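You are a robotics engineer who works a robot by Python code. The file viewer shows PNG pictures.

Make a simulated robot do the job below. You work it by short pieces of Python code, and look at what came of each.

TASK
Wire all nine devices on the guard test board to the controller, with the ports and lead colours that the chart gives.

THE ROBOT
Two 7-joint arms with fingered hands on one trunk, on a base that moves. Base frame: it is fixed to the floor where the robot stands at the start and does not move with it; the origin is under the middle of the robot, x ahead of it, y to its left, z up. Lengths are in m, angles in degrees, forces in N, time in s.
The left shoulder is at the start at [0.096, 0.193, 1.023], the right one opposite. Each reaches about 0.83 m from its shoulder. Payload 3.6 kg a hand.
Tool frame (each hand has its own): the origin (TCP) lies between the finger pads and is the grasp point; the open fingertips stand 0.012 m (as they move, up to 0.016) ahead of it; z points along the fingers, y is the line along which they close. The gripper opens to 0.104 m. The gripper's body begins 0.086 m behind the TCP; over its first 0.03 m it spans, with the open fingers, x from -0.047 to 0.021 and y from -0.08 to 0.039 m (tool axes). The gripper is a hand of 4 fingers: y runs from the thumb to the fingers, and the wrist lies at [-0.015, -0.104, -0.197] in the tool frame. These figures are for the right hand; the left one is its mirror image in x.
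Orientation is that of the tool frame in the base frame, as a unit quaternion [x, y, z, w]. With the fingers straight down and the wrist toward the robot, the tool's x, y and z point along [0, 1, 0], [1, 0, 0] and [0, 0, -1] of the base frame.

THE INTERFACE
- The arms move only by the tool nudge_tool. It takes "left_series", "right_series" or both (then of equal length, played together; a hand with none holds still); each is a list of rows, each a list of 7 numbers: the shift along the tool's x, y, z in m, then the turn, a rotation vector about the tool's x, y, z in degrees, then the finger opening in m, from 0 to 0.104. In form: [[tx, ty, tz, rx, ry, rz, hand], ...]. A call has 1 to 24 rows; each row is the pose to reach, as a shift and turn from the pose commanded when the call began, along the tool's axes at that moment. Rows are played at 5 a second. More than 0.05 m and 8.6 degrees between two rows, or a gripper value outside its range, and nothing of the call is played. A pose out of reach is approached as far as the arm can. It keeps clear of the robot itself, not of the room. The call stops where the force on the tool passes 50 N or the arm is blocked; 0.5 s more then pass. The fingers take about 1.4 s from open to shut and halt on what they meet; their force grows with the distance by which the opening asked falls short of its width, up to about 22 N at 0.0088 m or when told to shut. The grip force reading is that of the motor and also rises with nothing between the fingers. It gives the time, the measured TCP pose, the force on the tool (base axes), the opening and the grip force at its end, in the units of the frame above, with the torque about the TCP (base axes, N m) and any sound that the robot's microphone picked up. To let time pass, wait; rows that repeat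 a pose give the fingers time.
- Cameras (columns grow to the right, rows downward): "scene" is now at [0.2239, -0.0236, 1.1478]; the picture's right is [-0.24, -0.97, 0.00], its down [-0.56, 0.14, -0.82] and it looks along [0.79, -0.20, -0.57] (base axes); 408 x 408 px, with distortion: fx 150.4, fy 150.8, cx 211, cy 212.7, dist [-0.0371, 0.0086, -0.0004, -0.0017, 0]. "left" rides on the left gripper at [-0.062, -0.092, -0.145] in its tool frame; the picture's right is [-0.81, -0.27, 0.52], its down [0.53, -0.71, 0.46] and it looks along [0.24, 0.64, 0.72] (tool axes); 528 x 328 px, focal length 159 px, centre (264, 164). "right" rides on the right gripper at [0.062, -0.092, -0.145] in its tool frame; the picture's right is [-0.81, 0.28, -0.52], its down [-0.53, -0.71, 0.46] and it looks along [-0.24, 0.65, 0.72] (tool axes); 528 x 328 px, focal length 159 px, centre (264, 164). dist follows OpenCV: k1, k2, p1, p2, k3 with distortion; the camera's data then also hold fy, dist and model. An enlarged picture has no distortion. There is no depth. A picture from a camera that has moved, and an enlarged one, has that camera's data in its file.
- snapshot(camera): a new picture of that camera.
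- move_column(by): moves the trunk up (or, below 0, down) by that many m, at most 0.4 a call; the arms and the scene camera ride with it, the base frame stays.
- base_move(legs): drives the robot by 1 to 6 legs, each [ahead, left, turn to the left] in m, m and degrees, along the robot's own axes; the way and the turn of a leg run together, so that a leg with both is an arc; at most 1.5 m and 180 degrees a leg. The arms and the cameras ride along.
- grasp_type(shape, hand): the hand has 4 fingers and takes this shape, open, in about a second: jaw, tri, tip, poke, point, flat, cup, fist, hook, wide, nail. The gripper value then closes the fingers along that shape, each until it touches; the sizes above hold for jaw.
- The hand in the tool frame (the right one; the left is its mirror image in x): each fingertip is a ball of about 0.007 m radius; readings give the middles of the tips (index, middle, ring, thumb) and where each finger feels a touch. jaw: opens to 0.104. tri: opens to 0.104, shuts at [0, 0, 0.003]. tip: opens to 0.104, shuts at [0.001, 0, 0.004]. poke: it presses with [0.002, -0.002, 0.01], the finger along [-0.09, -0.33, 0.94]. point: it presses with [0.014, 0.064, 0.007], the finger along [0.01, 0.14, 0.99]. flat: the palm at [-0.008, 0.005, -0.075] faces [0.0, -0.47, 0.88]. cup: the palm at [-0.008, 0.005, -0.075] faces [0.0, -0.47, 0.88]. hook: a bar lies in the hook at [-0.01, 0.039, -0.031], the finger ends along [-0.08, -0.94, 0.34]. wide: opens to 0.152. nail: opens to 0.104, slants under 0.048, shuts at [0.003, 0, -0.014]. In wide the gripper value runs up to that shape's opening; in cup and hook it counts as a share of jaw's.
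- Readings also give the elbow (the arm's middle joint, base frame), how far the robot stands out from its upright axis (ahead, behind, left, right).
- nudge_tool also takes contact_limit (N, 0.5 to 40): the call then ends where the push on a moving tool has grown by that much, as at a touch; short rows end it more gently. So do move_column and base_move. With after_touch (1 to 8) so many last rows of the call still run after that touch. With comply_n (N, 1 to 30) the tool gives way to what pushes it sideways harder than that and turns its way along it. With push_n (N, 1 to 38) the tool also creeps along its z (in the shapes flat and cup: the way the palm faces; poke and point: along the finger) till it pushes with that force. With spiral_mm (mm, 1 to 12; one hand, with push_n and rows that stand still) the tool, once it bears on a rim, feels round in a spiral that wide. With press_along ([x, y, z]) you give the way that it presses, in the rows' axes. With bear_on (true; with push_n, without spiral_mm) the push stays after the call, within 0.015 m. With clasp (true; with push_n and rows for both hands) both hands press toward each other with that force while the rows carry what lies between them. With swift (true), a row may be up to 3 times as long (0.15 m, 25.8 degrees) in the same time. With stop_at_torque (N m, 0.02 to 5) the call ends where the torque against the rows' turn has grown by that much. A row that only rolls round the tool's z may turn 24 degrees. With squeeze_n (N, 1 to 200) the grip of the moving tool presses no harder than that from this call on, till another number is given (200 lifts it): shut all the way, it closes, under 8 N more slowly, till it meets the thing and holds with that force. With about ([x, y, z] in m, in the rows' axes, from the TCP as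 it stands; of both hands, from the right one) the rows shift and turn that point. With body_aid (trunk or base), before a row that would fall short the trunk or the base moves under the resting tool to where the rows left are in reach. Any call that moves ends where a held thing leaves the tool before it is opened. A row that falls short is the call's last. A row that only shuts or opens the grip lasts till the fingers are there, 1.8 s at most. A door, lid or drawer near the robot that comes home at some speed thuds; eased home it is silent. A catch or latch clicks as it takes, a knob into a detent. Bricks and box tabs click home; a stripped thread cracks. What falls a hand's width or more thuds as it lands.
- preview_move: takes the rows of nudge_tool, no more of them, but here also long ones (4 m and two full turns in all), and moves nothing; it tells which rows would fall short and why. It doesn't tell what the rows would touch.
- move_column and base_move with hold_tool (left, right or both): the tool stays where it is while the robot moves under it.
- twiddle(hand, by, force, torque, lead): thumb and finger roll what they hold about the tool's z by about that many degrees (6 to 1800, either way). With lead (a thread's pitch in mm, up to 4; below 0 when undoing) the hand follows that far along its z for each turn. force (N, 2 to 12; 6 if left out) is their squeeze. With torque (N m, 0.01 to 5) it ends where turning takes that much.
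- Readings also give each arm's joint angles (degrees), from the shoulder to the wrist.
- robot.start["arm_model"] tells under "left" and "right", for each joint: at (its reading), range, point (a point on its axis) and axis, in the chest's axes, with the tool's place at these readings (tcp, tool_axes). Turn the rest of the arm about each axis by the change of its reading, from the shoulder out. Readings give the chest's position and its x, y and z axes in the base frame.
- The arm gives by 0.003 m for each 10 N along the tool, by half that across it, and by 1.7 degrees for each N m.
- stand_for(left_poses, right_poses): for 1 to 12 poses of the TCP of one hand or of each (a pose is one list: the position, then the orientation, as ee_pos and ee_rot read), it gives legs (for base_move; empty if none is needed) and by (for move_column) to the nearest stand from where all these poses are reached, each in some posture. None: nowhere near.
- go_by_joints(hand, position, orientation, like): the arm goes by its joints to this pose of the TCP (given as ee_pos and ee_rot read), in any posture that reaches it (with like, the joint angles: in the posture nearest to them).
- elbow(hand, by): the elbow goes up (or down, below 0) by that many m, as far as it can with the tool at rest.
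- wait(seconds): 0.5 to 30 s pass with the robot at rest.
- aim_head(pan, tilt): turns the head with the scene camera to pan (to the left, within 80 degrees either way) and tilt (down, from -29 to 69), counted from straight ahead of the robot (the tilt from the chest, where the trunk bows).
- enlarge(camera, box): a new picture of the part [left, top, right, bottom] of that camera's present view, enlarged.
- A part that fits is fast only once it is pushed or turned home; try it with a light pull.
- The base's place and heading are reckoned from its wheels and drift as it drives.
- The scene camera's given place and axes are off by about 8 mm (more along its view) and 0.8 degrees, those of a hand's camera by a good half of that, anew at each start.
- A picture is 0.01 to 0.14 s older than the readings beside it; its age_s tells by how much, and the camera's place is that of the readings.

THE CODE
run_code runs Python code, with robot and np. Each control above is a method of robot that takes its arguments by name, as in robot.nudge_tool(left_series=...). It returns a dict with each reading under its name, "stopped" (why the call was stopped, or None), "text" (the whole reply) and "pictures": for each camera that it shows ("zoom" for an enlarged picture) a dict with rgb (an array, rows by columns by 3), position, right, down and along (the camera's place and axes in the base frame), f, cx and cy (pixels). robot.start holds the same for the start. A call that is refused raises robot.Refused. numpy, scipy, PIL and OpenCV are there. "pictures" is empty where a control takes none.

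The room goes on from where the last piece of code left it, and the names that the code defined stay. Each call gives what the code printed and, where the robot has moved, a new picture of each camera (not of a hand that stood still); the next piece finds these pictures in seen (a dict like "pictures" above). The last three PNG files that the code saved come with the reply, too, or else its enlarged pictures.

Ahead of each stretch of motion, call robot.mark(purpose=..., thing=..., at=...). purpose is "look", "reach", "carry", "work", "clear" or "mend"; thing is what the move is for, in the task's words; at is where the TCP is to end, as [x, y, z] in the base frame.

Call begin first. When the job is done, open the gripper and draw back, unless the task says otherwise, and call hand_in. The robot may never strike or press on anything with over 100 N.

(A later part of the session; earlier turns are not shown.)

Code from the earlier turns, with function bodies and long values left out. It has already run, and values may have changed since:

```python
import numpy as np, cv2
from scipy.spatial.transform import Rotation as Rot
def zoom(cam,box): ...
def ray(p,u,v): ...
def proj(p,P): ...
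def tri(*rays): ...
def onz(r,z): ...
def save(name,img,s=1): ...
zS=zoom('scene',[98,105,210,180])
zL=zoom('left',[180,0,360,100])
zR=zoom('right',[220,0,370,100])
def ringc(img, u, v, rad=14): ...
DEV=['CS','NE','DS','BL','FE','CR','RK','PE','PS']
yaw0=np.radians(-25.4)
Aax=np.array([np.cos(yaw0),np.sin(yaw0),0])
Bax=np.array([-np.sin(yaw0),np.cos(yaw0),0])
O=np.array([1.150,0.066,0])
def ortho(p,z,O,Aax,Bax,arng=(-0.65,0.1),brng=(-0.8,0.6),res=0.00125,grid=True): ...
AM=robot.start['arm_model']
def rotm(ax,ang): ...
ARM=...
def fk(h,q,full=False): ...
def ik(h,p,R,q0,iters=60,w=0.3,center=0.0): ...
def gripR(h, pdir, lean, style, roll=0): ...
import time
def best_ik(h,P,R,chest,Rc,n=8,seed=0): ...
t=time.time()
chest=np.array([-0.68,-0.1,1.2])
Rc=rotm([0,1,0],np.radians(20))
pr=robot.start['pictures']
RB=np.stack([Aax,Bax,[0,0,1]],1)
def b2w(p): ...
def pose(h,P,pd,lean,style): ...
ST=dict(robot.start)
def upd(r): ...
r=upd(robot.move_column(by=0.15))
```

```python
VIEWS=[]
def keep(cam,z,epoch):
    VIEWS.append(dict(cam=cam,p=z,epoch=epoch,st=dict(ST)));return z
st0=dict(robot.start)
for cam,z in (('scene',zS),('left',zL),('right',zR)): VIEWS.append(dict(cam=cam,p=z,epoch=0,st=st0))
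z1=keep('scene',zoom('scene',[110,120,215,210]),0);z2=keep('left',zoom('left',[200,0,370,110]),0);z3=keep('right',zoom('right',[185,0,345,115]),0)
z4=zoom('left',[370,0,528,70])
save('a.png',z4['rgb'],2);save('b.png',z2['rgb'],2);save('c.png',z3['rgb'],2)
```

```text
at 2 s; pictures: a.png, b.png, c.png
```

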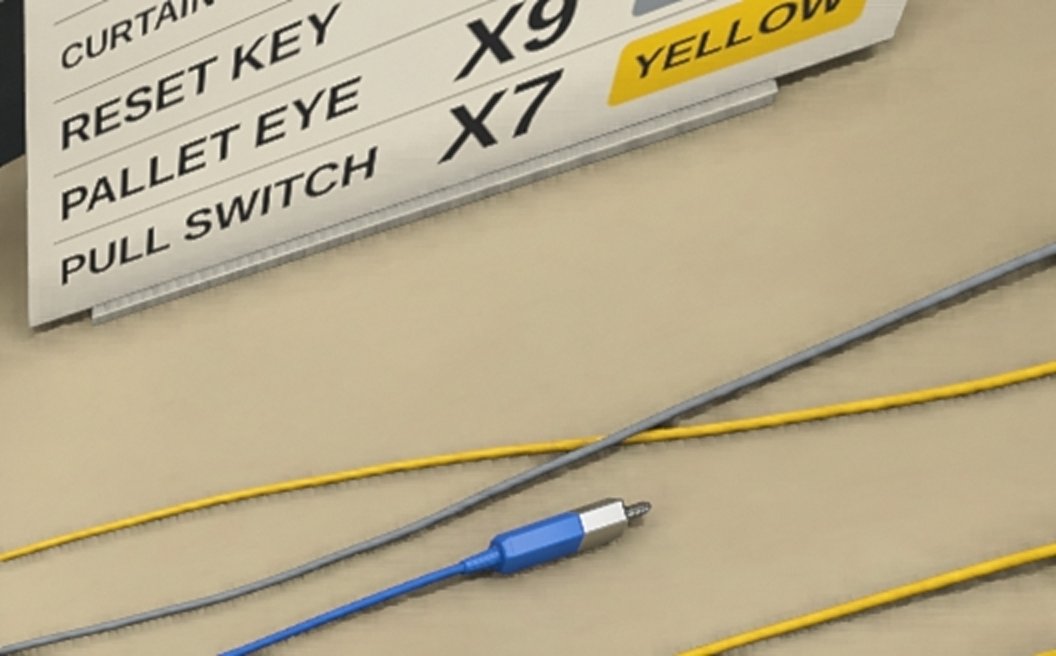

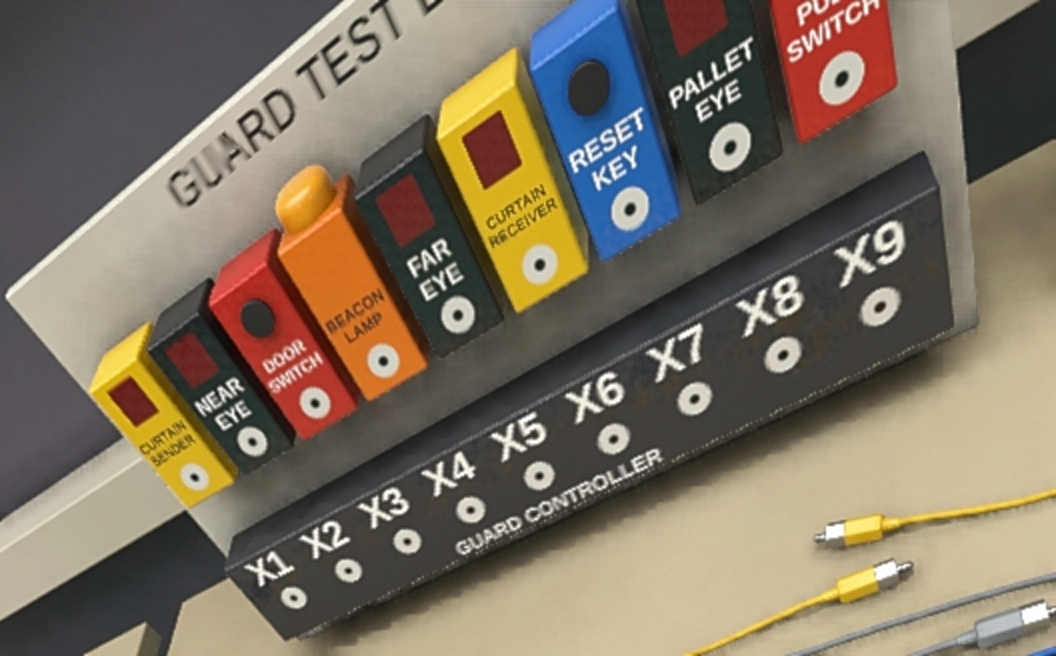

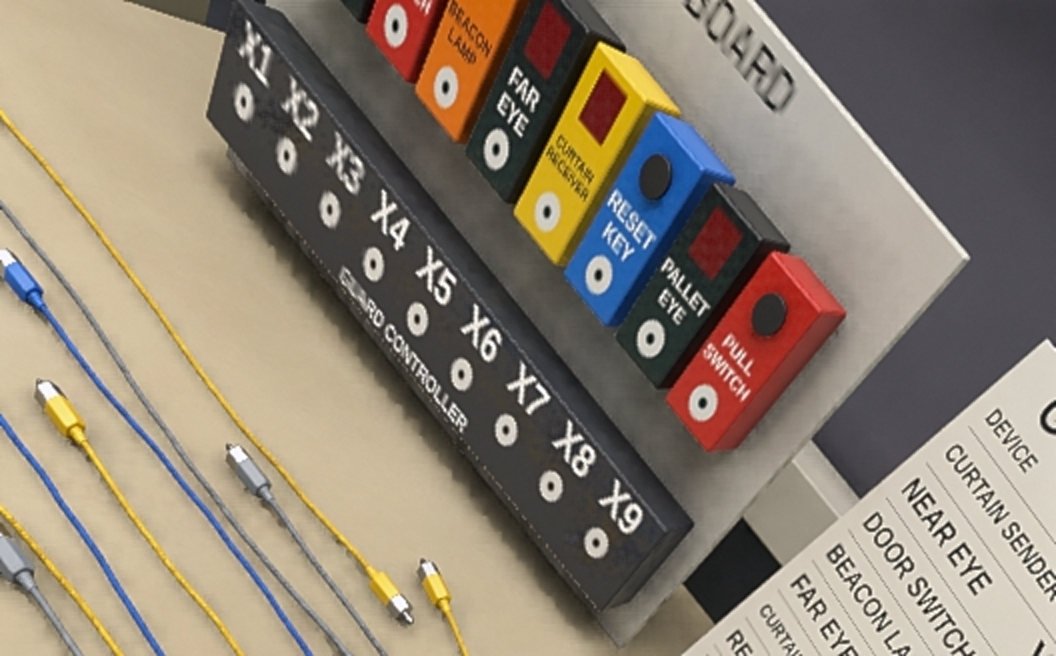

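```python
NAMES=DEV+['X%d'%i for i in range(1,10)]
CAL=dict(scene=np.zeros(6),left=np.zeros(6),right=np.zeros(6))   # shift, rotvec in camera axes
GEO=dict(pitch=0.06,row=0.128,z=0.896,dup=0.0,bup=0.0)
BOARD={0:np.array([O[0],O[1],yaw0])}
def corr(p,cam,c=None):
    c=CAL[cam] if c is None else c
    R=np.stack([p['right'],p['down'],p['along']],1)
    U,_,Vt=np.linalg.svd(R);R=U@Vt
    R2=R@Rot.from_rotvec(c[3:]).as_matrix()
    q=dict(p);q['position']=np.array(p['position'])+R@c[:3];q['right'],q['down'],q['along']=R2.T
    return q
def sock_b(k,g=None):
    g=g or GEO
    i=NAMES.index(k);up=i<9;i%=9
    return np.array([g['dup']*up,(4-i)*g['pitch']+g['bup']*up,g['z']+g['row']*up])
def Rz(a): return np.array([[np.cos(a),-np.sin(a),0],[np.sin(a),np.cos(a),0],[0,0,1]])
EP=0
def b2w(P,ep=None,B=None):
    B=BOARD[EP if ep is None else ep] if B is None else B
    return np.asarray(P,float)@Rz(B[2]).T+np.array([B[0],B[1],0])
def w2b(P,ep=None):
    B=BOARD[EP if ep is None else ep]
    return (np.asarray(P,float)-np.array([B[0],B[1],0]))@Rz(B[2])
def warp(p,Pw,interp=cv2.INTER_CUBIC):
    sh=Pw.shape[:-1];uv=proj(p,Pw.reshape(-1,3)).reshape(sh+(2,)).astype(np.float32)
    H,W=p['rgb'].shape[:2]
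    ok=(((Pw-p['position'])@p['along'])>0.02)&(uv[...,0]>=0)&(uv[...,0]<=W-1)&(uv[...,1]>=0)&(uv[...,1]<=H-1)
    uv[~ok]=-10
    return cv2.remap(p['rgb'],uv[...,0],uv[...,1],interp),ok
RING_R=0.0125;HOLE_R=0.0037
def ring_tmpl(res,rad=0.0165):
    n=int(rad/res);yy,xx=np.mgrid[-n:n+1,-n:n+1]*res;rr=np.hypot(xx,yy)
    t=(np.clip((RING_R-rr)/res+.5,0,1)*np.clip((rr-HOLE_R)/res+.5,0,1)).astype(np.float32)
    return cv2.GaussianBlur(t,(0,0),0.0007/res),n
def find_rings(v,search=0.025,thr=0.8,names=None,dbg=False):
    p=corr(v['p'],v['cam']);res=0.0005
    bs=np.arange(0.30,-0.30,-res);zs=np.arange(GEO['z']+0.185,GEO['z']-0.055,-res)
    BB,ZZ=np.meshgrid(bs,zs)
    im,ok=warp(p,b2w(np.stack([0*BB,BB,ZZ],-1),v['epoch']))
    g=im.min(2).astype(np.float32);t,n=ring_tmpl(res)
    sc=np.zeros_like(g);sc[n:-n,n:-n]=np.nan_to_num(cv2.matchTemplate(g,t,cv2.TM_CCOEFF_NORMED))
    okk=cv2.erode(ok.astype(np.uint8),cv2.getStructuringElement(cv2.MORPH_ELLIPSE,(2*n-8,2*n-8)))>0
    sc[~okk]=0;out={}
    for k in (names or NAMES):
        s=sock_b(k);c=int(round((bs[0]-s[1])/res));r=int(round((zs[0]-s[2])/res));m=int(search/res)
        w=sc[r-m:r+m+1,c-m:c+m+1];i,j=np.unravel_index(w.argmax(),w.shape)
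        if w[i,j]<thr or i in(0,2*m) or j in (0,2*m): continue
        di=0.5*(w[i-1,j]-w[i+1,j])/(w[i-1,j]-2*w[i,j]+w[i+1,j]);dj=0.5*(w[i,j-1]-w[i,j+1])/(w[i,j-1]-2*w[i,j]+w[i,j+1])
        Pb=np.array([0,bs[0]-(c-m+j+dj)*res,zs[0]-(r-m+i+di)*res])
        out[k]=(proj(p,b2w(Pb,v['epoch']))[0],float(w[i,j]),Pb-s)
    v['rings']=out
    return (out,im) if dbg else out
ims=[]
for v in VIEWS:
    o,im=find_rings(v,thr=0.7,dbg=True);ims.append(im);print(v['cam'],{k:round(x[1],2) for k,x in o.items()})
save('a.png',np.vstack([ims[3],ims[4],ims[5]]))
```

```text
scene {'CS': 0.93, 'NE': 0.88, 'DS': 0.89, 'BL': 0.9, 'FE': 0.85, 'CR': 0.92, 'RK': 0.87, 'PE': 0.84, 'PS': 0.86, 'X1': 0.89, 'X2': 0.88, 'X3': 0.88, 'X4': 0.88, 'X5': 0.87, 'X6': 0.88, 'X7': 0.87, 'X8': 0.87, 'X9': 0.87}
left {'CS': 0.95, 'NE': 0.93, 'DS': 0.93, 'BL': 0.93, 'FE': 0.91, 'X1': 0.94, 'X2': 0.93, 'X3': 0.93, 'X4': 0.92, 'X5': 0.92, 'X6': 0.92, 'X7': 0.91, 'X8': 0.91, 'X9': 0.9}
right {'RK': 0.86, 'PE': 0.88, 'PS': 0.89, 'X4': 0.9, 'X5': 0.9, 'X6': 0.9, 'X7': 0.9, 'X8': 0.9, 'X9': 0.9}
scene {'CS': 0.92, 'NE': 0.88, 'DS': 0.88, 'BL': 0.89, 'FE': 0.85, 'CR': 0.9, 'RK': 0.86, 'PE': 0.84, 'PS': 0.85, 'X1': 0.87, 'X2': 0.88, 'X3': 0.87, 'X4': 0.88, 'X5': 0.87, 'X6': 0.87, 'X7': 0.87, 'X8': 0.87, 'X9': 0.87}
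left {'CS': 0.94, 'NE': 0.93, 'DS': 0.93, 'BL': 0.93, 'FE': 0.91, 'CR': 0.93, 'RK': 0.91, 'PE': 0.9, 'PS': 0.9, 'X1': 0.95, 'X2': 0.95, 'X3': 0.94, 'X4': 0.94, 'X5': 0.93, 'X6': 0.93, 'X7': 0.92, 'X8': 0.92, 'X9': 0.91}
right {'DS': 0.84, 'BL': 0.92, 'FE': 0.91, 'CR': 0.92, 'RK': 0.92, 'PE': 0.9, 'PS': 0.9, 'X1': 0.92, 'X2': 0.92, 'X3': 0.93, 'X4': 0.92, 'X5': 0.92, 'X6': 0.91, 'X7': 0.92, 'X8': 0.91, 'X9': 0.91}
at 2 s; pictures: a.png
```

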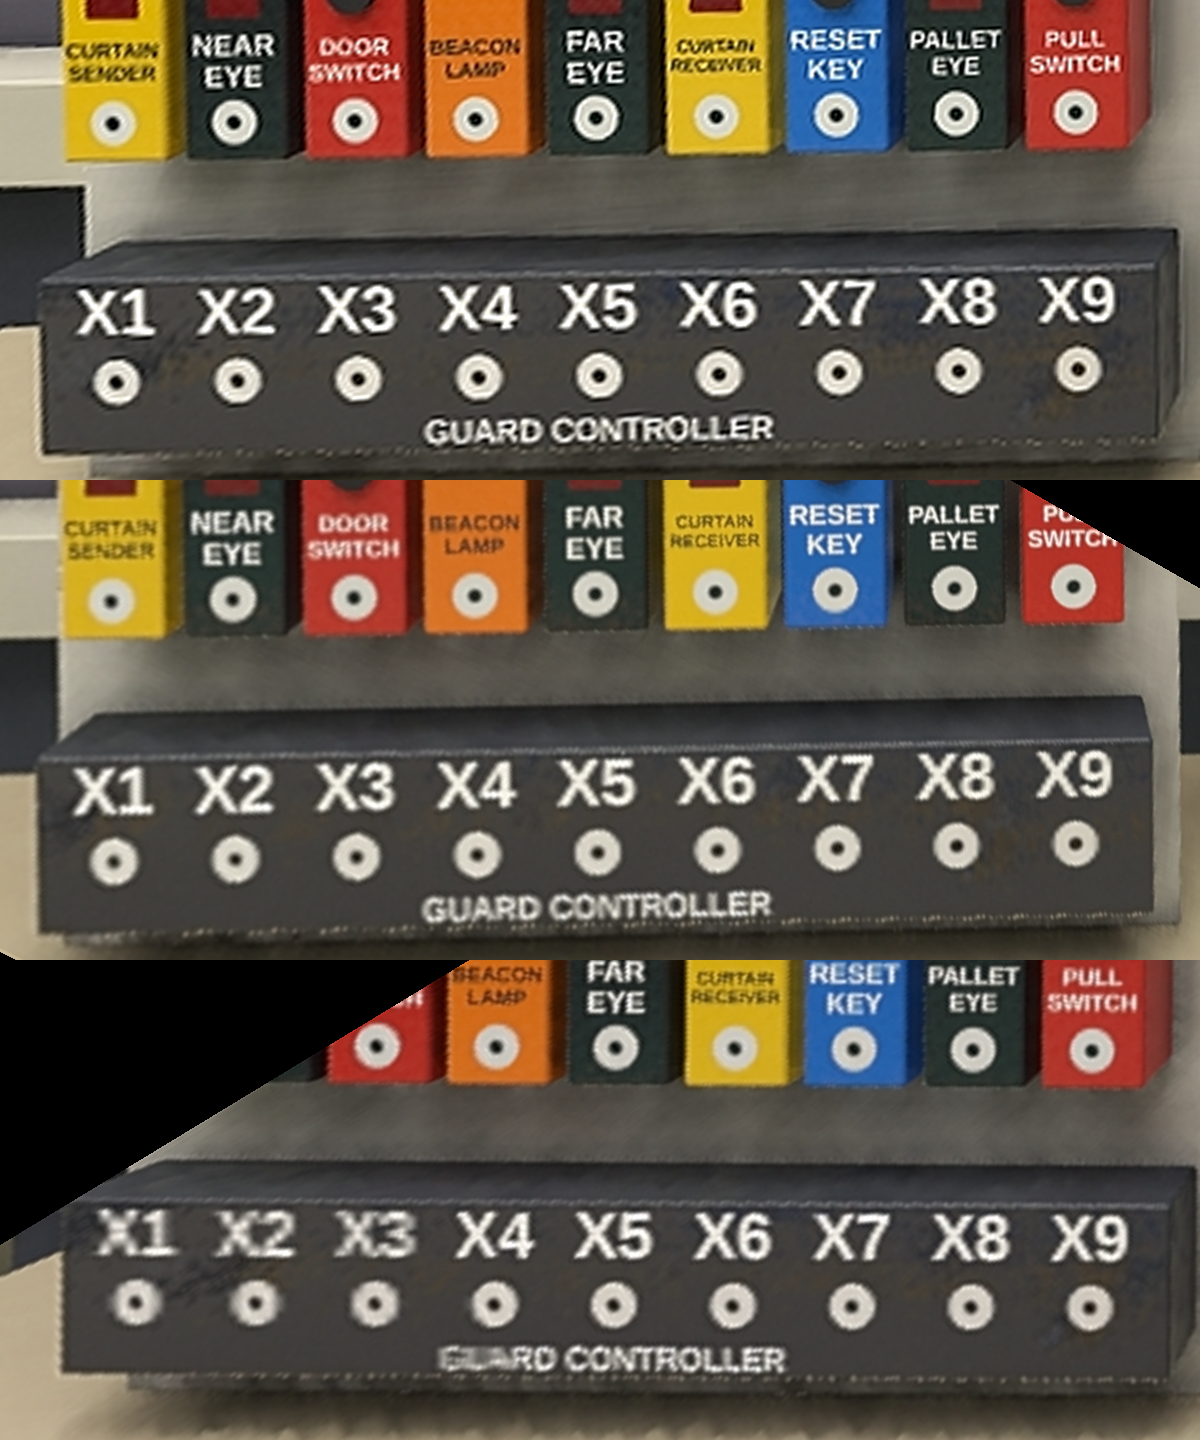

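```python
RING_R=0.0115;HOLE_R=0.003
EXTRA=[]   # functions giving more residuals (touch data)
def BA(verbose=True,views=None,vs=(0.0004,np.radians(0.06)),fixgeo=False):
    views=[v for v in (views or VIEWS) if v.get('rings')]
    eps=sorted({v['epoch'] for v in views});cams=['scene','left','right'];gk=['pitch','row','z','dup','bup']
    x0=np.r_[np.concatenate([CAL[c] for c in cams]),[GEO[k] for k in gk],np.concatenate([BOARD[e] for e in eps]),np.zeros(6*len(views))]
    n0=23+3*len(eps)
    sig={'scene':np.r_[0.005,0.005,0.008,[np.radians(0.6)]*3],'left':np.r_[0.003,0.003,0.004,[np.radians(0.35)]*3]};sig['right']=sig['left']
    def vres(x,i):
        v=views[i];g=dict(zip(gk,x[18:23]));ci=cams.index(v['cam']);e=eps.index(v['epoch'])
        d=x[n0+6*i:n0+6*i+6]
        p=corr(v['p'],v['cam'],x[6*ci:6*ci+6]+d);ks=list(v['rings'])
        uv=proj(p,b2w(np.array([sock_b(k,g) for k in ks]),B=x[23+3*e:26+3*e]))
        return np.r_[((uv-np.array([v['rings'][k][0] for k in ks]))/0.3).ravel(),d[:3]/vs[0],d[3:]/vs[1]]
    def pres(x):
        out=[x[6*i:6*i+6]/sig[c] for i,c in enumerate(cams)]
        out.append([(x[18]-0.06)/0.0005,(x[19]-0.13)/0.003,x[21]/0.003,x[22]/0.002])
        for f in EXTRA: out.append(f(dict(zip(gk,x[18:23])),{e:x[23+3*j:26+3*j] for j,e in enumerate(eps)}))
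        return np.concatenate(out)
    x=x0.copy()
    for it in range(5):
        rows=[];rs=[]
        for i,v in enumerate(views):
            r0=vres(x,i);ci=cams.index(v['cam']);e=eps.index(v['epoch']);J=np.zeros((len(r0),len(x)))
            for j in list(range(18,23))+list(range(23+3*e,26+3*e))+list(range(n0+6*i,n0+6*i+6)):
                xx=x.copy();xx[j]+=1e-6;J[:,j]=(vres(xx,i)-r0)/1e-6
            J[:-6,6*ci:6*ci+6]=J[:-6,n0+6*i:n0+6*i+6]
            w=1/np.sqrt(np.maximum(1,np.abs(r0)/2.5)) if it>1 else np.ones(len(r0))
            rows.append(J*w[:,None]);rs.append(r0*w)
        r0=pres(x);J=np.zeros((len(r0),len(x)))
        for j in range(n0):
            xx=x.copy();xx[j]+=1e-6;J[:,j]=(pres(xx)-r0)/1e-6
        J=np.vstack(rows+[J]);r=np.concatenate(rs+[r0]);Hh=J.T@J
        x-=np.linalg.solve(Hh,J.T@r)
    sd=np.sqrt(np.diag(np.linalg.inv(Hh)))
    for i,c in enumerate(cams): CAL[c]=x[6*i:6*i+6].copy()
    GEO.update(zip(gk,map(float,x[18:23])))
    for j,e in enumerate(eps): BOARD[e]=x[23+3*j:26+3*j].copy()
    if verbose:
        for i,c in enumerate(cams): print(c,np.round(CAL[c][:3]*1e3,1),np.round(np.degrees(CAL[c][3:]),2),'sd',np.round(sd[6*i:6*i+3]*1e3,1),np.round(np.degrees(sd[6*i+3:6*i+6]),2))
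        print({k:round(v,4) for k,v in GEO.items()},'sd',np.round(sd[18:23]*1e3,2))
        for j,e in enumerate(eps[-2:]): j=eps.index(e);print('board',e,BOARD[e][:2],round(np.degrees(BOARD[e][2]),2),'sd',np.round(sd[23+3*j:25+3*j]*1e3,1))
        for i,v in list(enumerate(views))[-8:]:
            d=x[n0+6*i:n0+6*i+6];print(' ',v['cam'],v['epoch'],len(v['rings']),'rms px %.2f'%(0.3*np.sqrt(np.mean(vres(x,i)[:-6]**2))),np.round(d[:3]*1e3,1),np.round(np.degrees(d[3:]),2))
for v in VIEWS: find_rings(v,thr=0.8)
BA()
```

```text
scene [ 4.5 -5.5 -3.6] [-0.18 -0.22  0.46] sd [2.5 2.7 2.9] [0.21 0.2  0.14]
left [-1.  -1.3 -1.7] [ 0.18 -0.24  0.47] sd [2.3 2.3 2.7] [0.21 0.13 0.19]
right [-3.7  1.4  2.9] [-0.03  0.03 -0.53] sd [2.2 2.2 2.8] [0.18 0.19 0.17]
{'pitch': 0.0598, 'row': 0.1293, 'z': 0.8988, 'dup': 0.0001, 'bup': 0.0001} sd [0.24 0.54 3.47 0.55 0.2 ]
board 0 [1.1505 0.0647] -24.79 sd [4.  3.7]
  scene 0 18 rms px 0.04 [ 0.  -0.1 -0. ] [ 0.02 -0.    0.  ]
  left 0 14 rms px 0.04 [-0.2 -0.   0.2] [-0.04 -0.03 -0.05]
  right 0 9 rms px 0.41 [-0.1 -0.   0. ] [ 0.01 -0.04 -0.  ]
  scene 0 18 rms px 0.02 [0.  0.1 0. ] [-0.03  0.    0.  ]
  left 0 18 rms px 0.04 [ 0.2 -0.  -0.2] [0.04 0.02 0.07]
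  right 0 16 rms px 0.32 [ 0.1  0.  -0. ] [-0.01  0.04 -0.01]
at 2 s; pictures: none, as the robot has not moved
```

```python
def robot_b():
    x,y,h=ST['robot x, y, heading'];p=w2b([x,y,0]);return np.array([p[0],p[1],h-np.degrees(BOARD[EP][2])])
def drive_to(a,b,hd=0,**kw):
    global EP
    c=robot_b();d=Rz(-np.radians(c[2]))[:2,:2]@np.array([a-c[0],b-c[1]]);th=np.radians(hd-c[2])
    if abs(th)<np.radians(0.7): th=0
    M=np.eye(2) if th==0 else np.array([[np.sin(th),-(1-np.cos(th))],[1-np.cos(th),np.sin(th)]])/th
    u=np.linalg.solve(M,d)
    r=upd(robot.base_move(legs=[[float(u[0]),float(u[1]),float(np.degrees(th))]],**kw))
    BOARD[EP+1]=BOARD[EP].copy();EP+=1
    print('drive',np.round(u,3),round(np.degrees(th),1),'stopped',r['stopped'],'now',robot_b());return r
print(robot_b())
robot.mark(purpose='reach',thing='leads on the wiring bench',at=[float(v) for v in b2w([-0.28,-0.14,1.116])])
r=drive_to(-0.70,0.02)
r=upd(robot.aim_head(pan=0,tilt=20));print(r['text'])
```

```text
[-1.021  -0.5403 24.8898]
drive [0.438 0.482] -24.9 stopped None now [-0.7043  0.024   0.2898]
clock: 8.8
left_ee_pos: [1.0984, 0.3846, 1.1597]
left_ee_rot: [0.841, 0.541, 0.0, 0.0]
left_contact_force: [-0.5, 0.5, -0.4]
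left_wrist_torque: [0.01, -0.05, -0.01]
left_finger_gap: 0.1038
left_grasp_force: 0.0
left_shape: jaw
left_fingertips: [[-0.006, 0.0579, 0.0032], [0.0107, 0.0588, 0.0036], [0.0271, 0.0601, 0.0006], [0.0003, -0.0592, 0.0026]]
left_joint angles: [104.1, 43.8, -30.4, 107.2, 59.7, -115.0, 37.7]
left_elbow: [0.9631, 0.6193, 1.1306]
right_ee_pos: [0.8415, 0.0622, 1.1168]
right_ee_rot: [0.841, 0.542, 0.0, 0.0]
right_contact_force: [-1.0, 0.3, 0.0]
right_wrist_torque: [0.03, -0.01, -0.01]
right_finger_gap: 0.1035
right_grasp_force: 0.1
right_shape: jaw
right_fingertips: [[0.0061, 0.0575, 0.0032], [-0.011, 0.0594, 0.0044], [-0.0281, 0.059, 0.0009], [0.0001, -0.0599, 0.0015]]
right_joint angles: [111.2, 50.0, -46.7, 133.8, -105.7, 112.6, -109.9]
right_elbow: [0.6097, -0.1156, 1.1624]
trunk travel left (down, up): [-0.401, 0.136]
robot x, y, heading: [0.5214, 0.3819, -24.5]
stands out: [0.601, 0.26, 0.477, 0.493]
chest position: [0.5686, 0.3616, 1.1758]
chest axes: [[0.802, -0.365, -0.4728], [0.4142, 0.9102, 0.0], [0.4303, -0.1958, 0.8812]]
head pan, tilt: [-0.1, 20.0]
at 9 s; pictures: scene, right, left
```

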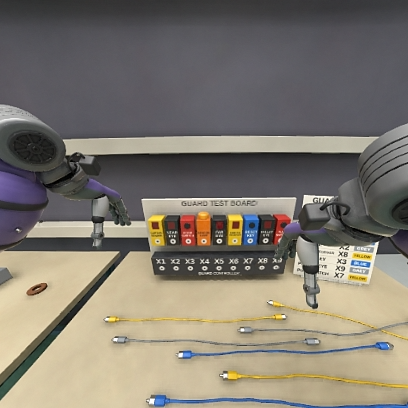

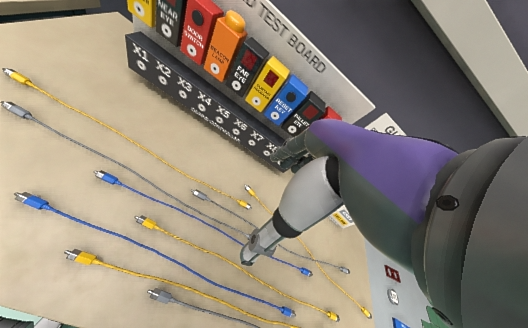

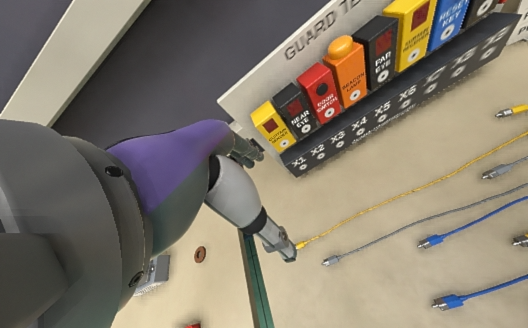

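```python
def curcam(cam):
    return robot.snapshot(camera=cam)['pictures'][cam]
def zoom_at(cam,pts,margin=6,full=None,minw=0):
    p=corr(full or curcam(cam),cam);H,W=p['rgb'].shape[:2]
    pts=np.atleast_2d(pts);pts=pts[((pts-p['position'])@p['along'])>0.03]
    if len(pts)==0: return None
    uv=proj(p,pts);ins=(uv[:,0]>0)&(uv[:,0]<W)&(uv[:,1]>0)&(uv[:,1]<H)
    if not ins.any(): return None
    uv=uv[ins];lo=uv.min(0)-margin;hi=uv.max(0)+margin;c=(lo+hi)/2
    w=max(hi[0]-lo[0],(hi[1]-lo[1])*W/H,minw,W/6);w=min(w,W);h=w*H/W
    l=np.clip(c[0]-w/2,0,W-w);t=np.clip(c[1]-h/2,0,H-h)
    return zoom(cam,[int(l),int(t),int(min(W,l+w+1)),int(min(H,t+h+1))])
def board_view(cam,names=None,thr=0.86,search=0.025,margin=10):
    z=zoom_at(cam,b2w([sock_b(k) for k in (names or NAMES)]),margin=margin)
    if z is None: return None
    v=dict(cam=cam,p=z,epoch=EP,st=dict(ST));find_rings(v,search=search,thr=thr,names=names)
    print(cam,'f',z['f'],{k:round(x[1],2) for k,x in v['rings'].items()}, 'mean off',np.round(np.mean([x[2] for x in v['rings'].values()],0)*1e3,1) if v['rings'] else None)
    if v['rings']: VIEWS.append(v)
    return v
import inspect
_src_fix=True
def find_rings(v,search=0.025,thr=0.8,names=None,dbg=False):
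    p=corr(v['p'],v['cam']);res=0.0005
    bs=np.arange(0.30,-0.30,-res);zs=np.arange(GEO['z']+0.185,GEO['z']-0.055,-res)
    BB,ZZ=np.meshgrid(bs,zs)
    im,ok=warp(p,b2w(np.stack([0*BB,BB,ZZ],-1),v['epoch']))
    g=im.min(2).astype(np.float32);t,n=ring_tmpl(res,0.015)
    sc=np.zeros_like(g);sc[n:-n,n:-n]=np.nan_to_num(cv2.matchTemplate(g,t,cv2.TM_CCOEFF_NORMED))
    okk=cv2.erode(ok.astype(np.uint8),np.ones((2*n+1,2*n+1),np.uint8))>0
    out={}
    for k in (names or NAMES):
        s=sock_b(k);c=int(round((bs[0]-s[1])/res));r=int(round((zs[0]-s[2])/res));m=int(search/res)
        w=sc[r-m:r+m+1,c-m:c+m+1];i,j=np.unravel_index(w.argmax(),w.shape)
        if w[i,j]<thr or i in(0,2*m) or j in (0,2*m) or not okk[r-m+i,c-m+j]: continue
        di=0.5*(w[i-1,j]-w[i+1,j])/(w[i-1,j]-2*w[i,j]+w[i+1,j]);dj=0.5*(w[i,j-1]-w[i,j+1])/(w[i,j-1]-2*w[i,j]+w[i,j+1])
        Pb=np.array([0,bs[0]-(c-m+j+dj)*res,zs[0]-(r-m+i+di)*res])
        out[k]=(proj(p,b2w(Pb,v['epoch']))[0],float(w[i,j]),Pb-s)
    v['rings']=out
    return (out,im) if dbg else out
for v in VIEWS: find_rings(v,thr=0.85)
for c in ('scene','left','right'): board_view(c)
BA();print(robot_b())
zc=zoom('scene',[290,195,390,295]);save('a.png',zc['rgb'],2)
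zp=zoom('right',[50,228,138,283]);save('b.png',zp['rgb'],2)
zq=zoom('left',[400,225,500,320]);save('c.png',zq['rgb'],2)
```

```text
scene f 414.8 {'CS': 0.97, 'NE': 0.94, 'DS': 0.96, 'BL': 0.97, 'FE': 0.94, 'CR': 0.97, 'RK': 0.95, 'PE': 0.95, 'X1': 0.95, 'X2': 0.96, 'X3': 0.95, 'X4': 0.95, 'X5': 0.96, 'X6': 0.96, 'X7': 0.96, 'X8': 0.95, 'X9': 0.96} mean off [-0.1 -4.3 -2.4]
left f 292.8 {'CS': 0.98, 'NE': 0.99, 'DS': 0.99, 'BL': 0.99, 'FE': 0.99, 'CR': 0.98, 'RK': 0.98, 'X1': 0.98, 'X2': 0.98, 'X3': 0.98, 'X4': 0.98, 'X5': 0.96, 'X6': 0.97, 'X7': 0.97, 'X8': 0.97, 'X9': 0.96} mean off [-0.1 -6.7 -2.8]
right f 297.6 {'NE': 0.98, 'DS': 0.99, 'BL': 0.99, 'FE': 0.99, 'CR': 0.99, 'RK': 0.98, 'PE': 0.98, 'X1': 0.96, 'X2': 0.98, 'X3': 0.98, 'X4': 0.98, 'X5': 0.98, 'X6': 0.98, 'X7': 0.98, 'X8': 0.96} mean off [-0.1 -2.9 -3.5]
scene [ 3.9 -5.8 -4. ] [-0.23 -0.17  0.49] sd [2.  2.1 2.2] [0.11 0.16 0.11]
left [-0.2 -0.8 -0.9] [ 0.21 -0.29  0.51] sd [2.  2.  2.3] [0.13 0.1  0.15]
right [-3.   0.9  3.6] [-0.07 -0.01 -0.56] sd [2.1 2.  2.2] [0.13 0.12 0.15]
{'pitch': 0.0598, 'row': 0.1295, 'z': 0.8982, 'dup': -0.0001, 'bup': 0.0} sd [0.22 0.49 2.81 0.23 0.11]
board 0 [1.1507 0.0644] -24.83 sd [3.7 3.3]
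board 1 [1.1461 0.0621] -24.73 sd [2.5 2.3]
  left 0 13 rms px 0.06 [-0.2 -0.   0.1] [-0.02 -0.02 -0.07]
  right 0 8 rms px 0.06 [-0.2 -0.   0.1] [ 0.   -0.05 -0.  ]
  scene 0 18 rms px 0.02 [0.  0.1 0. ] [-0.03  0.   -0.  ]
  left 0 18 rms px 0.05 [ 0.2 -0.1 -0.4] [0.06 0.05 0.04]
  right 0 15 rms px 0.03 [ 0.  -0.   0.1] [-0.02  0.03 -0.  ]
  scene 1 17 rms px 0.02 [ 0.  -0.1  0. ] [0.01 0.   0.  ]
  left 1 16 rms px 0.04 [0.1 0.1 0.2] [-0.03 -0.04  0.05]
  right 1 15 rms px 0.07 [ 0.1  0.  -0.1] [ 0.02  0.02 -0.01]
[-0.7012  0.0291  0.2259]
at 9 s; pictures: a.png, b.png, c.png
```

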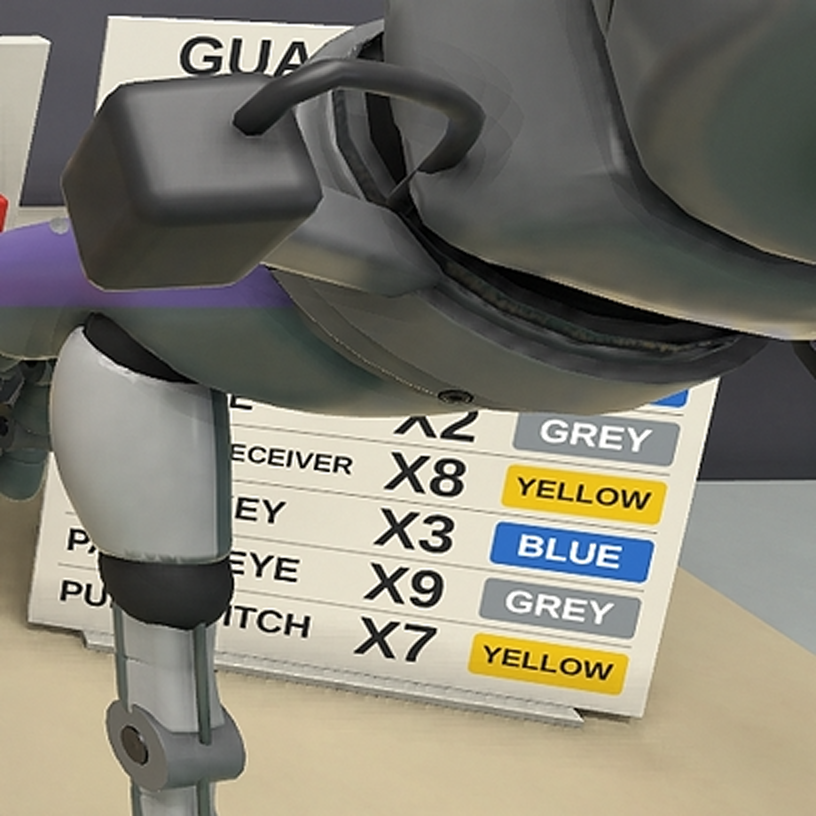

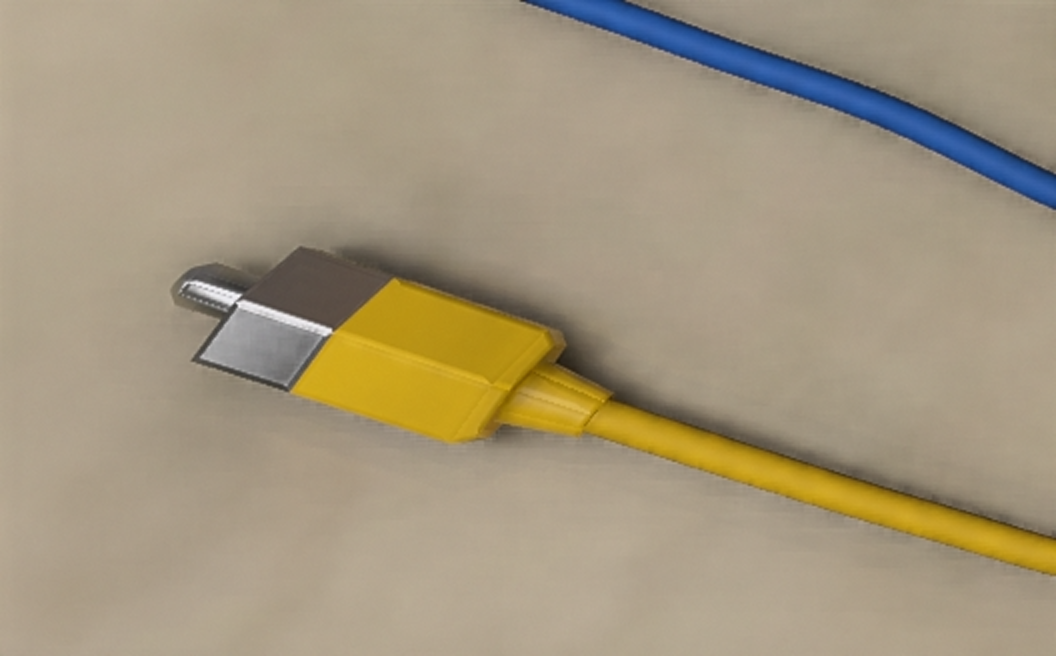

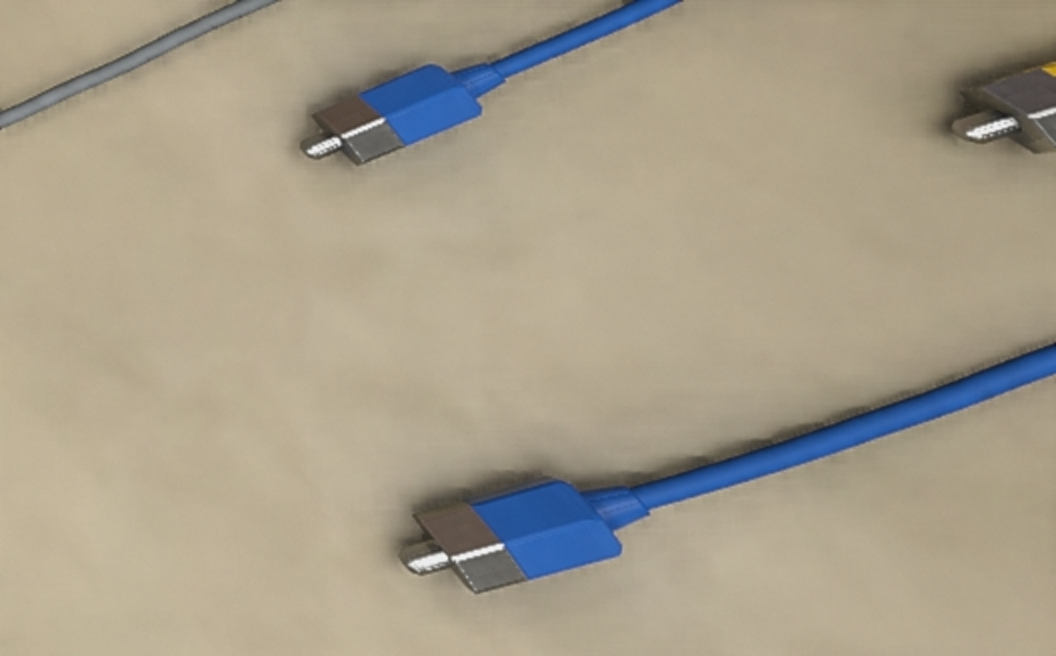

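```python
CH=[('CS','X4','Y'),('NE','X6','G'),('DS','X1','Y'),('BL','X5','B'),('FE','X2','G'),('CR','X8','Y'),('RK','X3','B'),('PE','X9','G'),('PS','X7','Y')]
zr=zoom('right',[0,175,88,230]);zl=zoom('left',[415,272,503,327])
save('a.png',zr['rgb'],2);save('b.png',zl['rgb'],2)
```

```text
at 9 s; pictures: a.png, b.png
```

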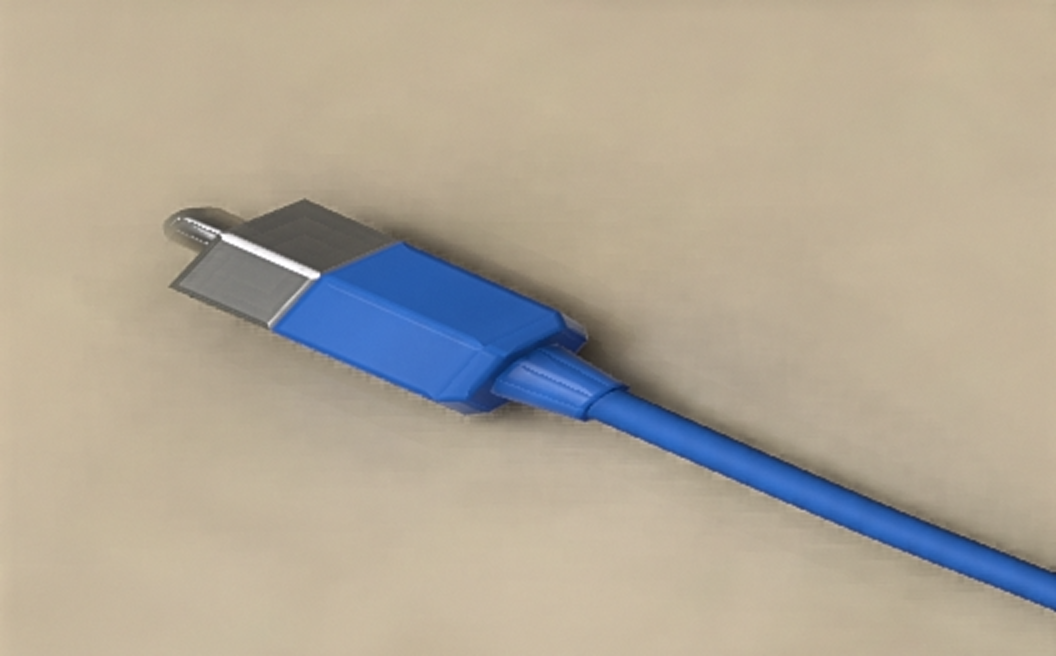

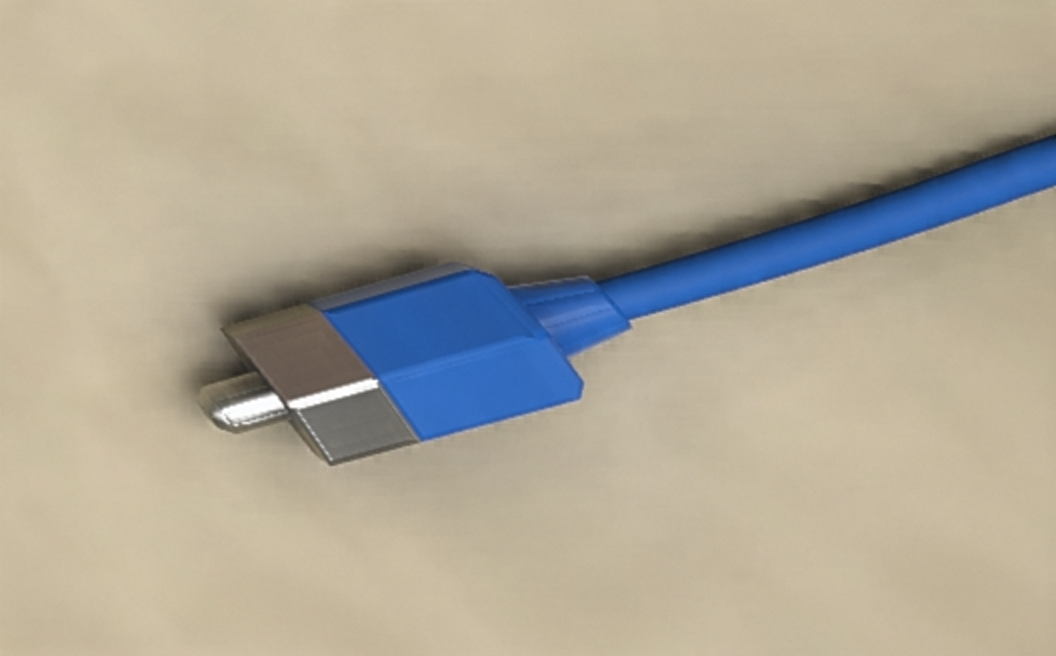

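```python
cr,cl=corr(zr,'right'),corr(zl,'left')
def px2(u,v): return (u+.5)/2-.5,(v+.5)/2-.5
for nm,a,b in [('front far',(304,199),(224,335)),('front ridge',(221,235),(290,404)),('front near',(169,288),(331,464)),('bd far',(403,243),(322,312)),('bd ridge',(318,276),(377,380)),('bd near',(270,329),(418,442)),('rear far',(562,314),(472,268)),('rear ridge',(484,346),(535,335)),('rear near',(437,402),(583,399)),('tip',(166,219),(206,413)),('boot end',(607,403),(614,299))]:
    P,e=tri(ray(cr,*px2(*a)),ray(cl,*px2(*b)));print(nm,w2b(P),np.round(e,4))
print(w2b(cr['position']),w2b(cl['position']))
```

```text
front far [-0.3422  0.167   0.8344] [0.0001 0.0001]
front ridge [-0.3497  0.166   0.8398] [0.0001 0.0001]
front near [-0.3569  0.1662  0.8358] [0.0001 0.0001]
bd far [-0.3426  0.1542  0.8356] [0. 0.]
bd ridge [-0.3498  0.1546  0.8399] [0.0001 0.0001]
bd near [-0.357   0.1549  0.8354] [0.0001 0.0001]
rear far [-0.3428  0.1342  0.8351] [0. 0.]
rear ridge [-0.3498  0.1345  0.8403] [0.0001 0.0001]
rear near [-0.3574  0.1343  0.8359] [0. 0.]
tip [-0.3498  0.1757  0.8323] [0.0004 0.0004]
boot end [-0.35    0.122   0.8326] [0.0001 0.0001]
[-0.3675 -0.0649  1.2581] [-0.2694  0.2099  1.3067]
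at 9 s; pictures: none, as the robot has not moved
```

```python
robot.mark(purpose='reach',thing='plug of a yellow lead',at=[float(v) for v in b2w([-0.16,-0.19,0.832])])
r=upd(robot.grasp_type(shape='tip',hand='right'));print(r['text'])
z=zoom('right',[220,90,380,280]);save('a.png',z['rgb'],2)
```

```text
clock: 9.7
left_ee_pos: [1.0984, 0.3846, 1.1598]
left_ee_rot: [0.841, 0.541, 0.0, 0.0]
left_contact_force: [0.4, 0.4, -0.2]
left_wrist_torque: [-0.01, 0.0, -0.01]
left_finger_gap: 0.1038
left_grasp_force: 0.1
left_shape: jaw
left_fingertips: [[-0.006, 0.0579, 0.0032], [0.0107, 0.0588, 0.0036], [0.0271, 0.0601, 0.0006], [0.0003, -0.0592, 0.0026]]
left_joint angles: [104.1, 43.8, -30.4, 107.2, 59.7, -115.0, 37.7]
left_elbow: [0.9631, 0.6193, 1.1306]
right_ee_pos: [0.8415, 0.0622, 1.1168]
right_ee_rot: [0.841, 0.542, 0.0, 0.0]
right_contact_force: [-0.9, 0.4, 0.0]
right_wrist_torque: [-0.04, 0.01, 0.0]
right_finger_gap: 0.0976
right_grasp_force: 0.0
right_shape: tip
right_fingertips: [[0.0, 0.0579, 0.002], [-0.0091, -0.0026, -0.0446], [-0.0244, -0.006, -0.0521], [0.0001, -0.0599, 0.0015]]
right_joint angles: [111.2, 50.0, -46.7, 133.8, -105.7, 112.7, -109.9]
right_elbow: [0.6097, -0.1156, 1.1624]
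trunk travel left (down, up): [-0.401, 0.136]
robot x, y, heading: [0.5214, 0.3819, -24.5]
stands out: [0.601, 0.26, 0.477, 0.493]
chest position: [0.5686, 0.3616, 1.1758]
chest axes: [[0.802, -0.365, -0.4728], [0.4142, 0.9102, 0.0], [0.4303, -0.1958, 0.8812]]
head pan, tilt: [-0.1, 20.0]
at 11 s; pictures: scene, right, a.png
```

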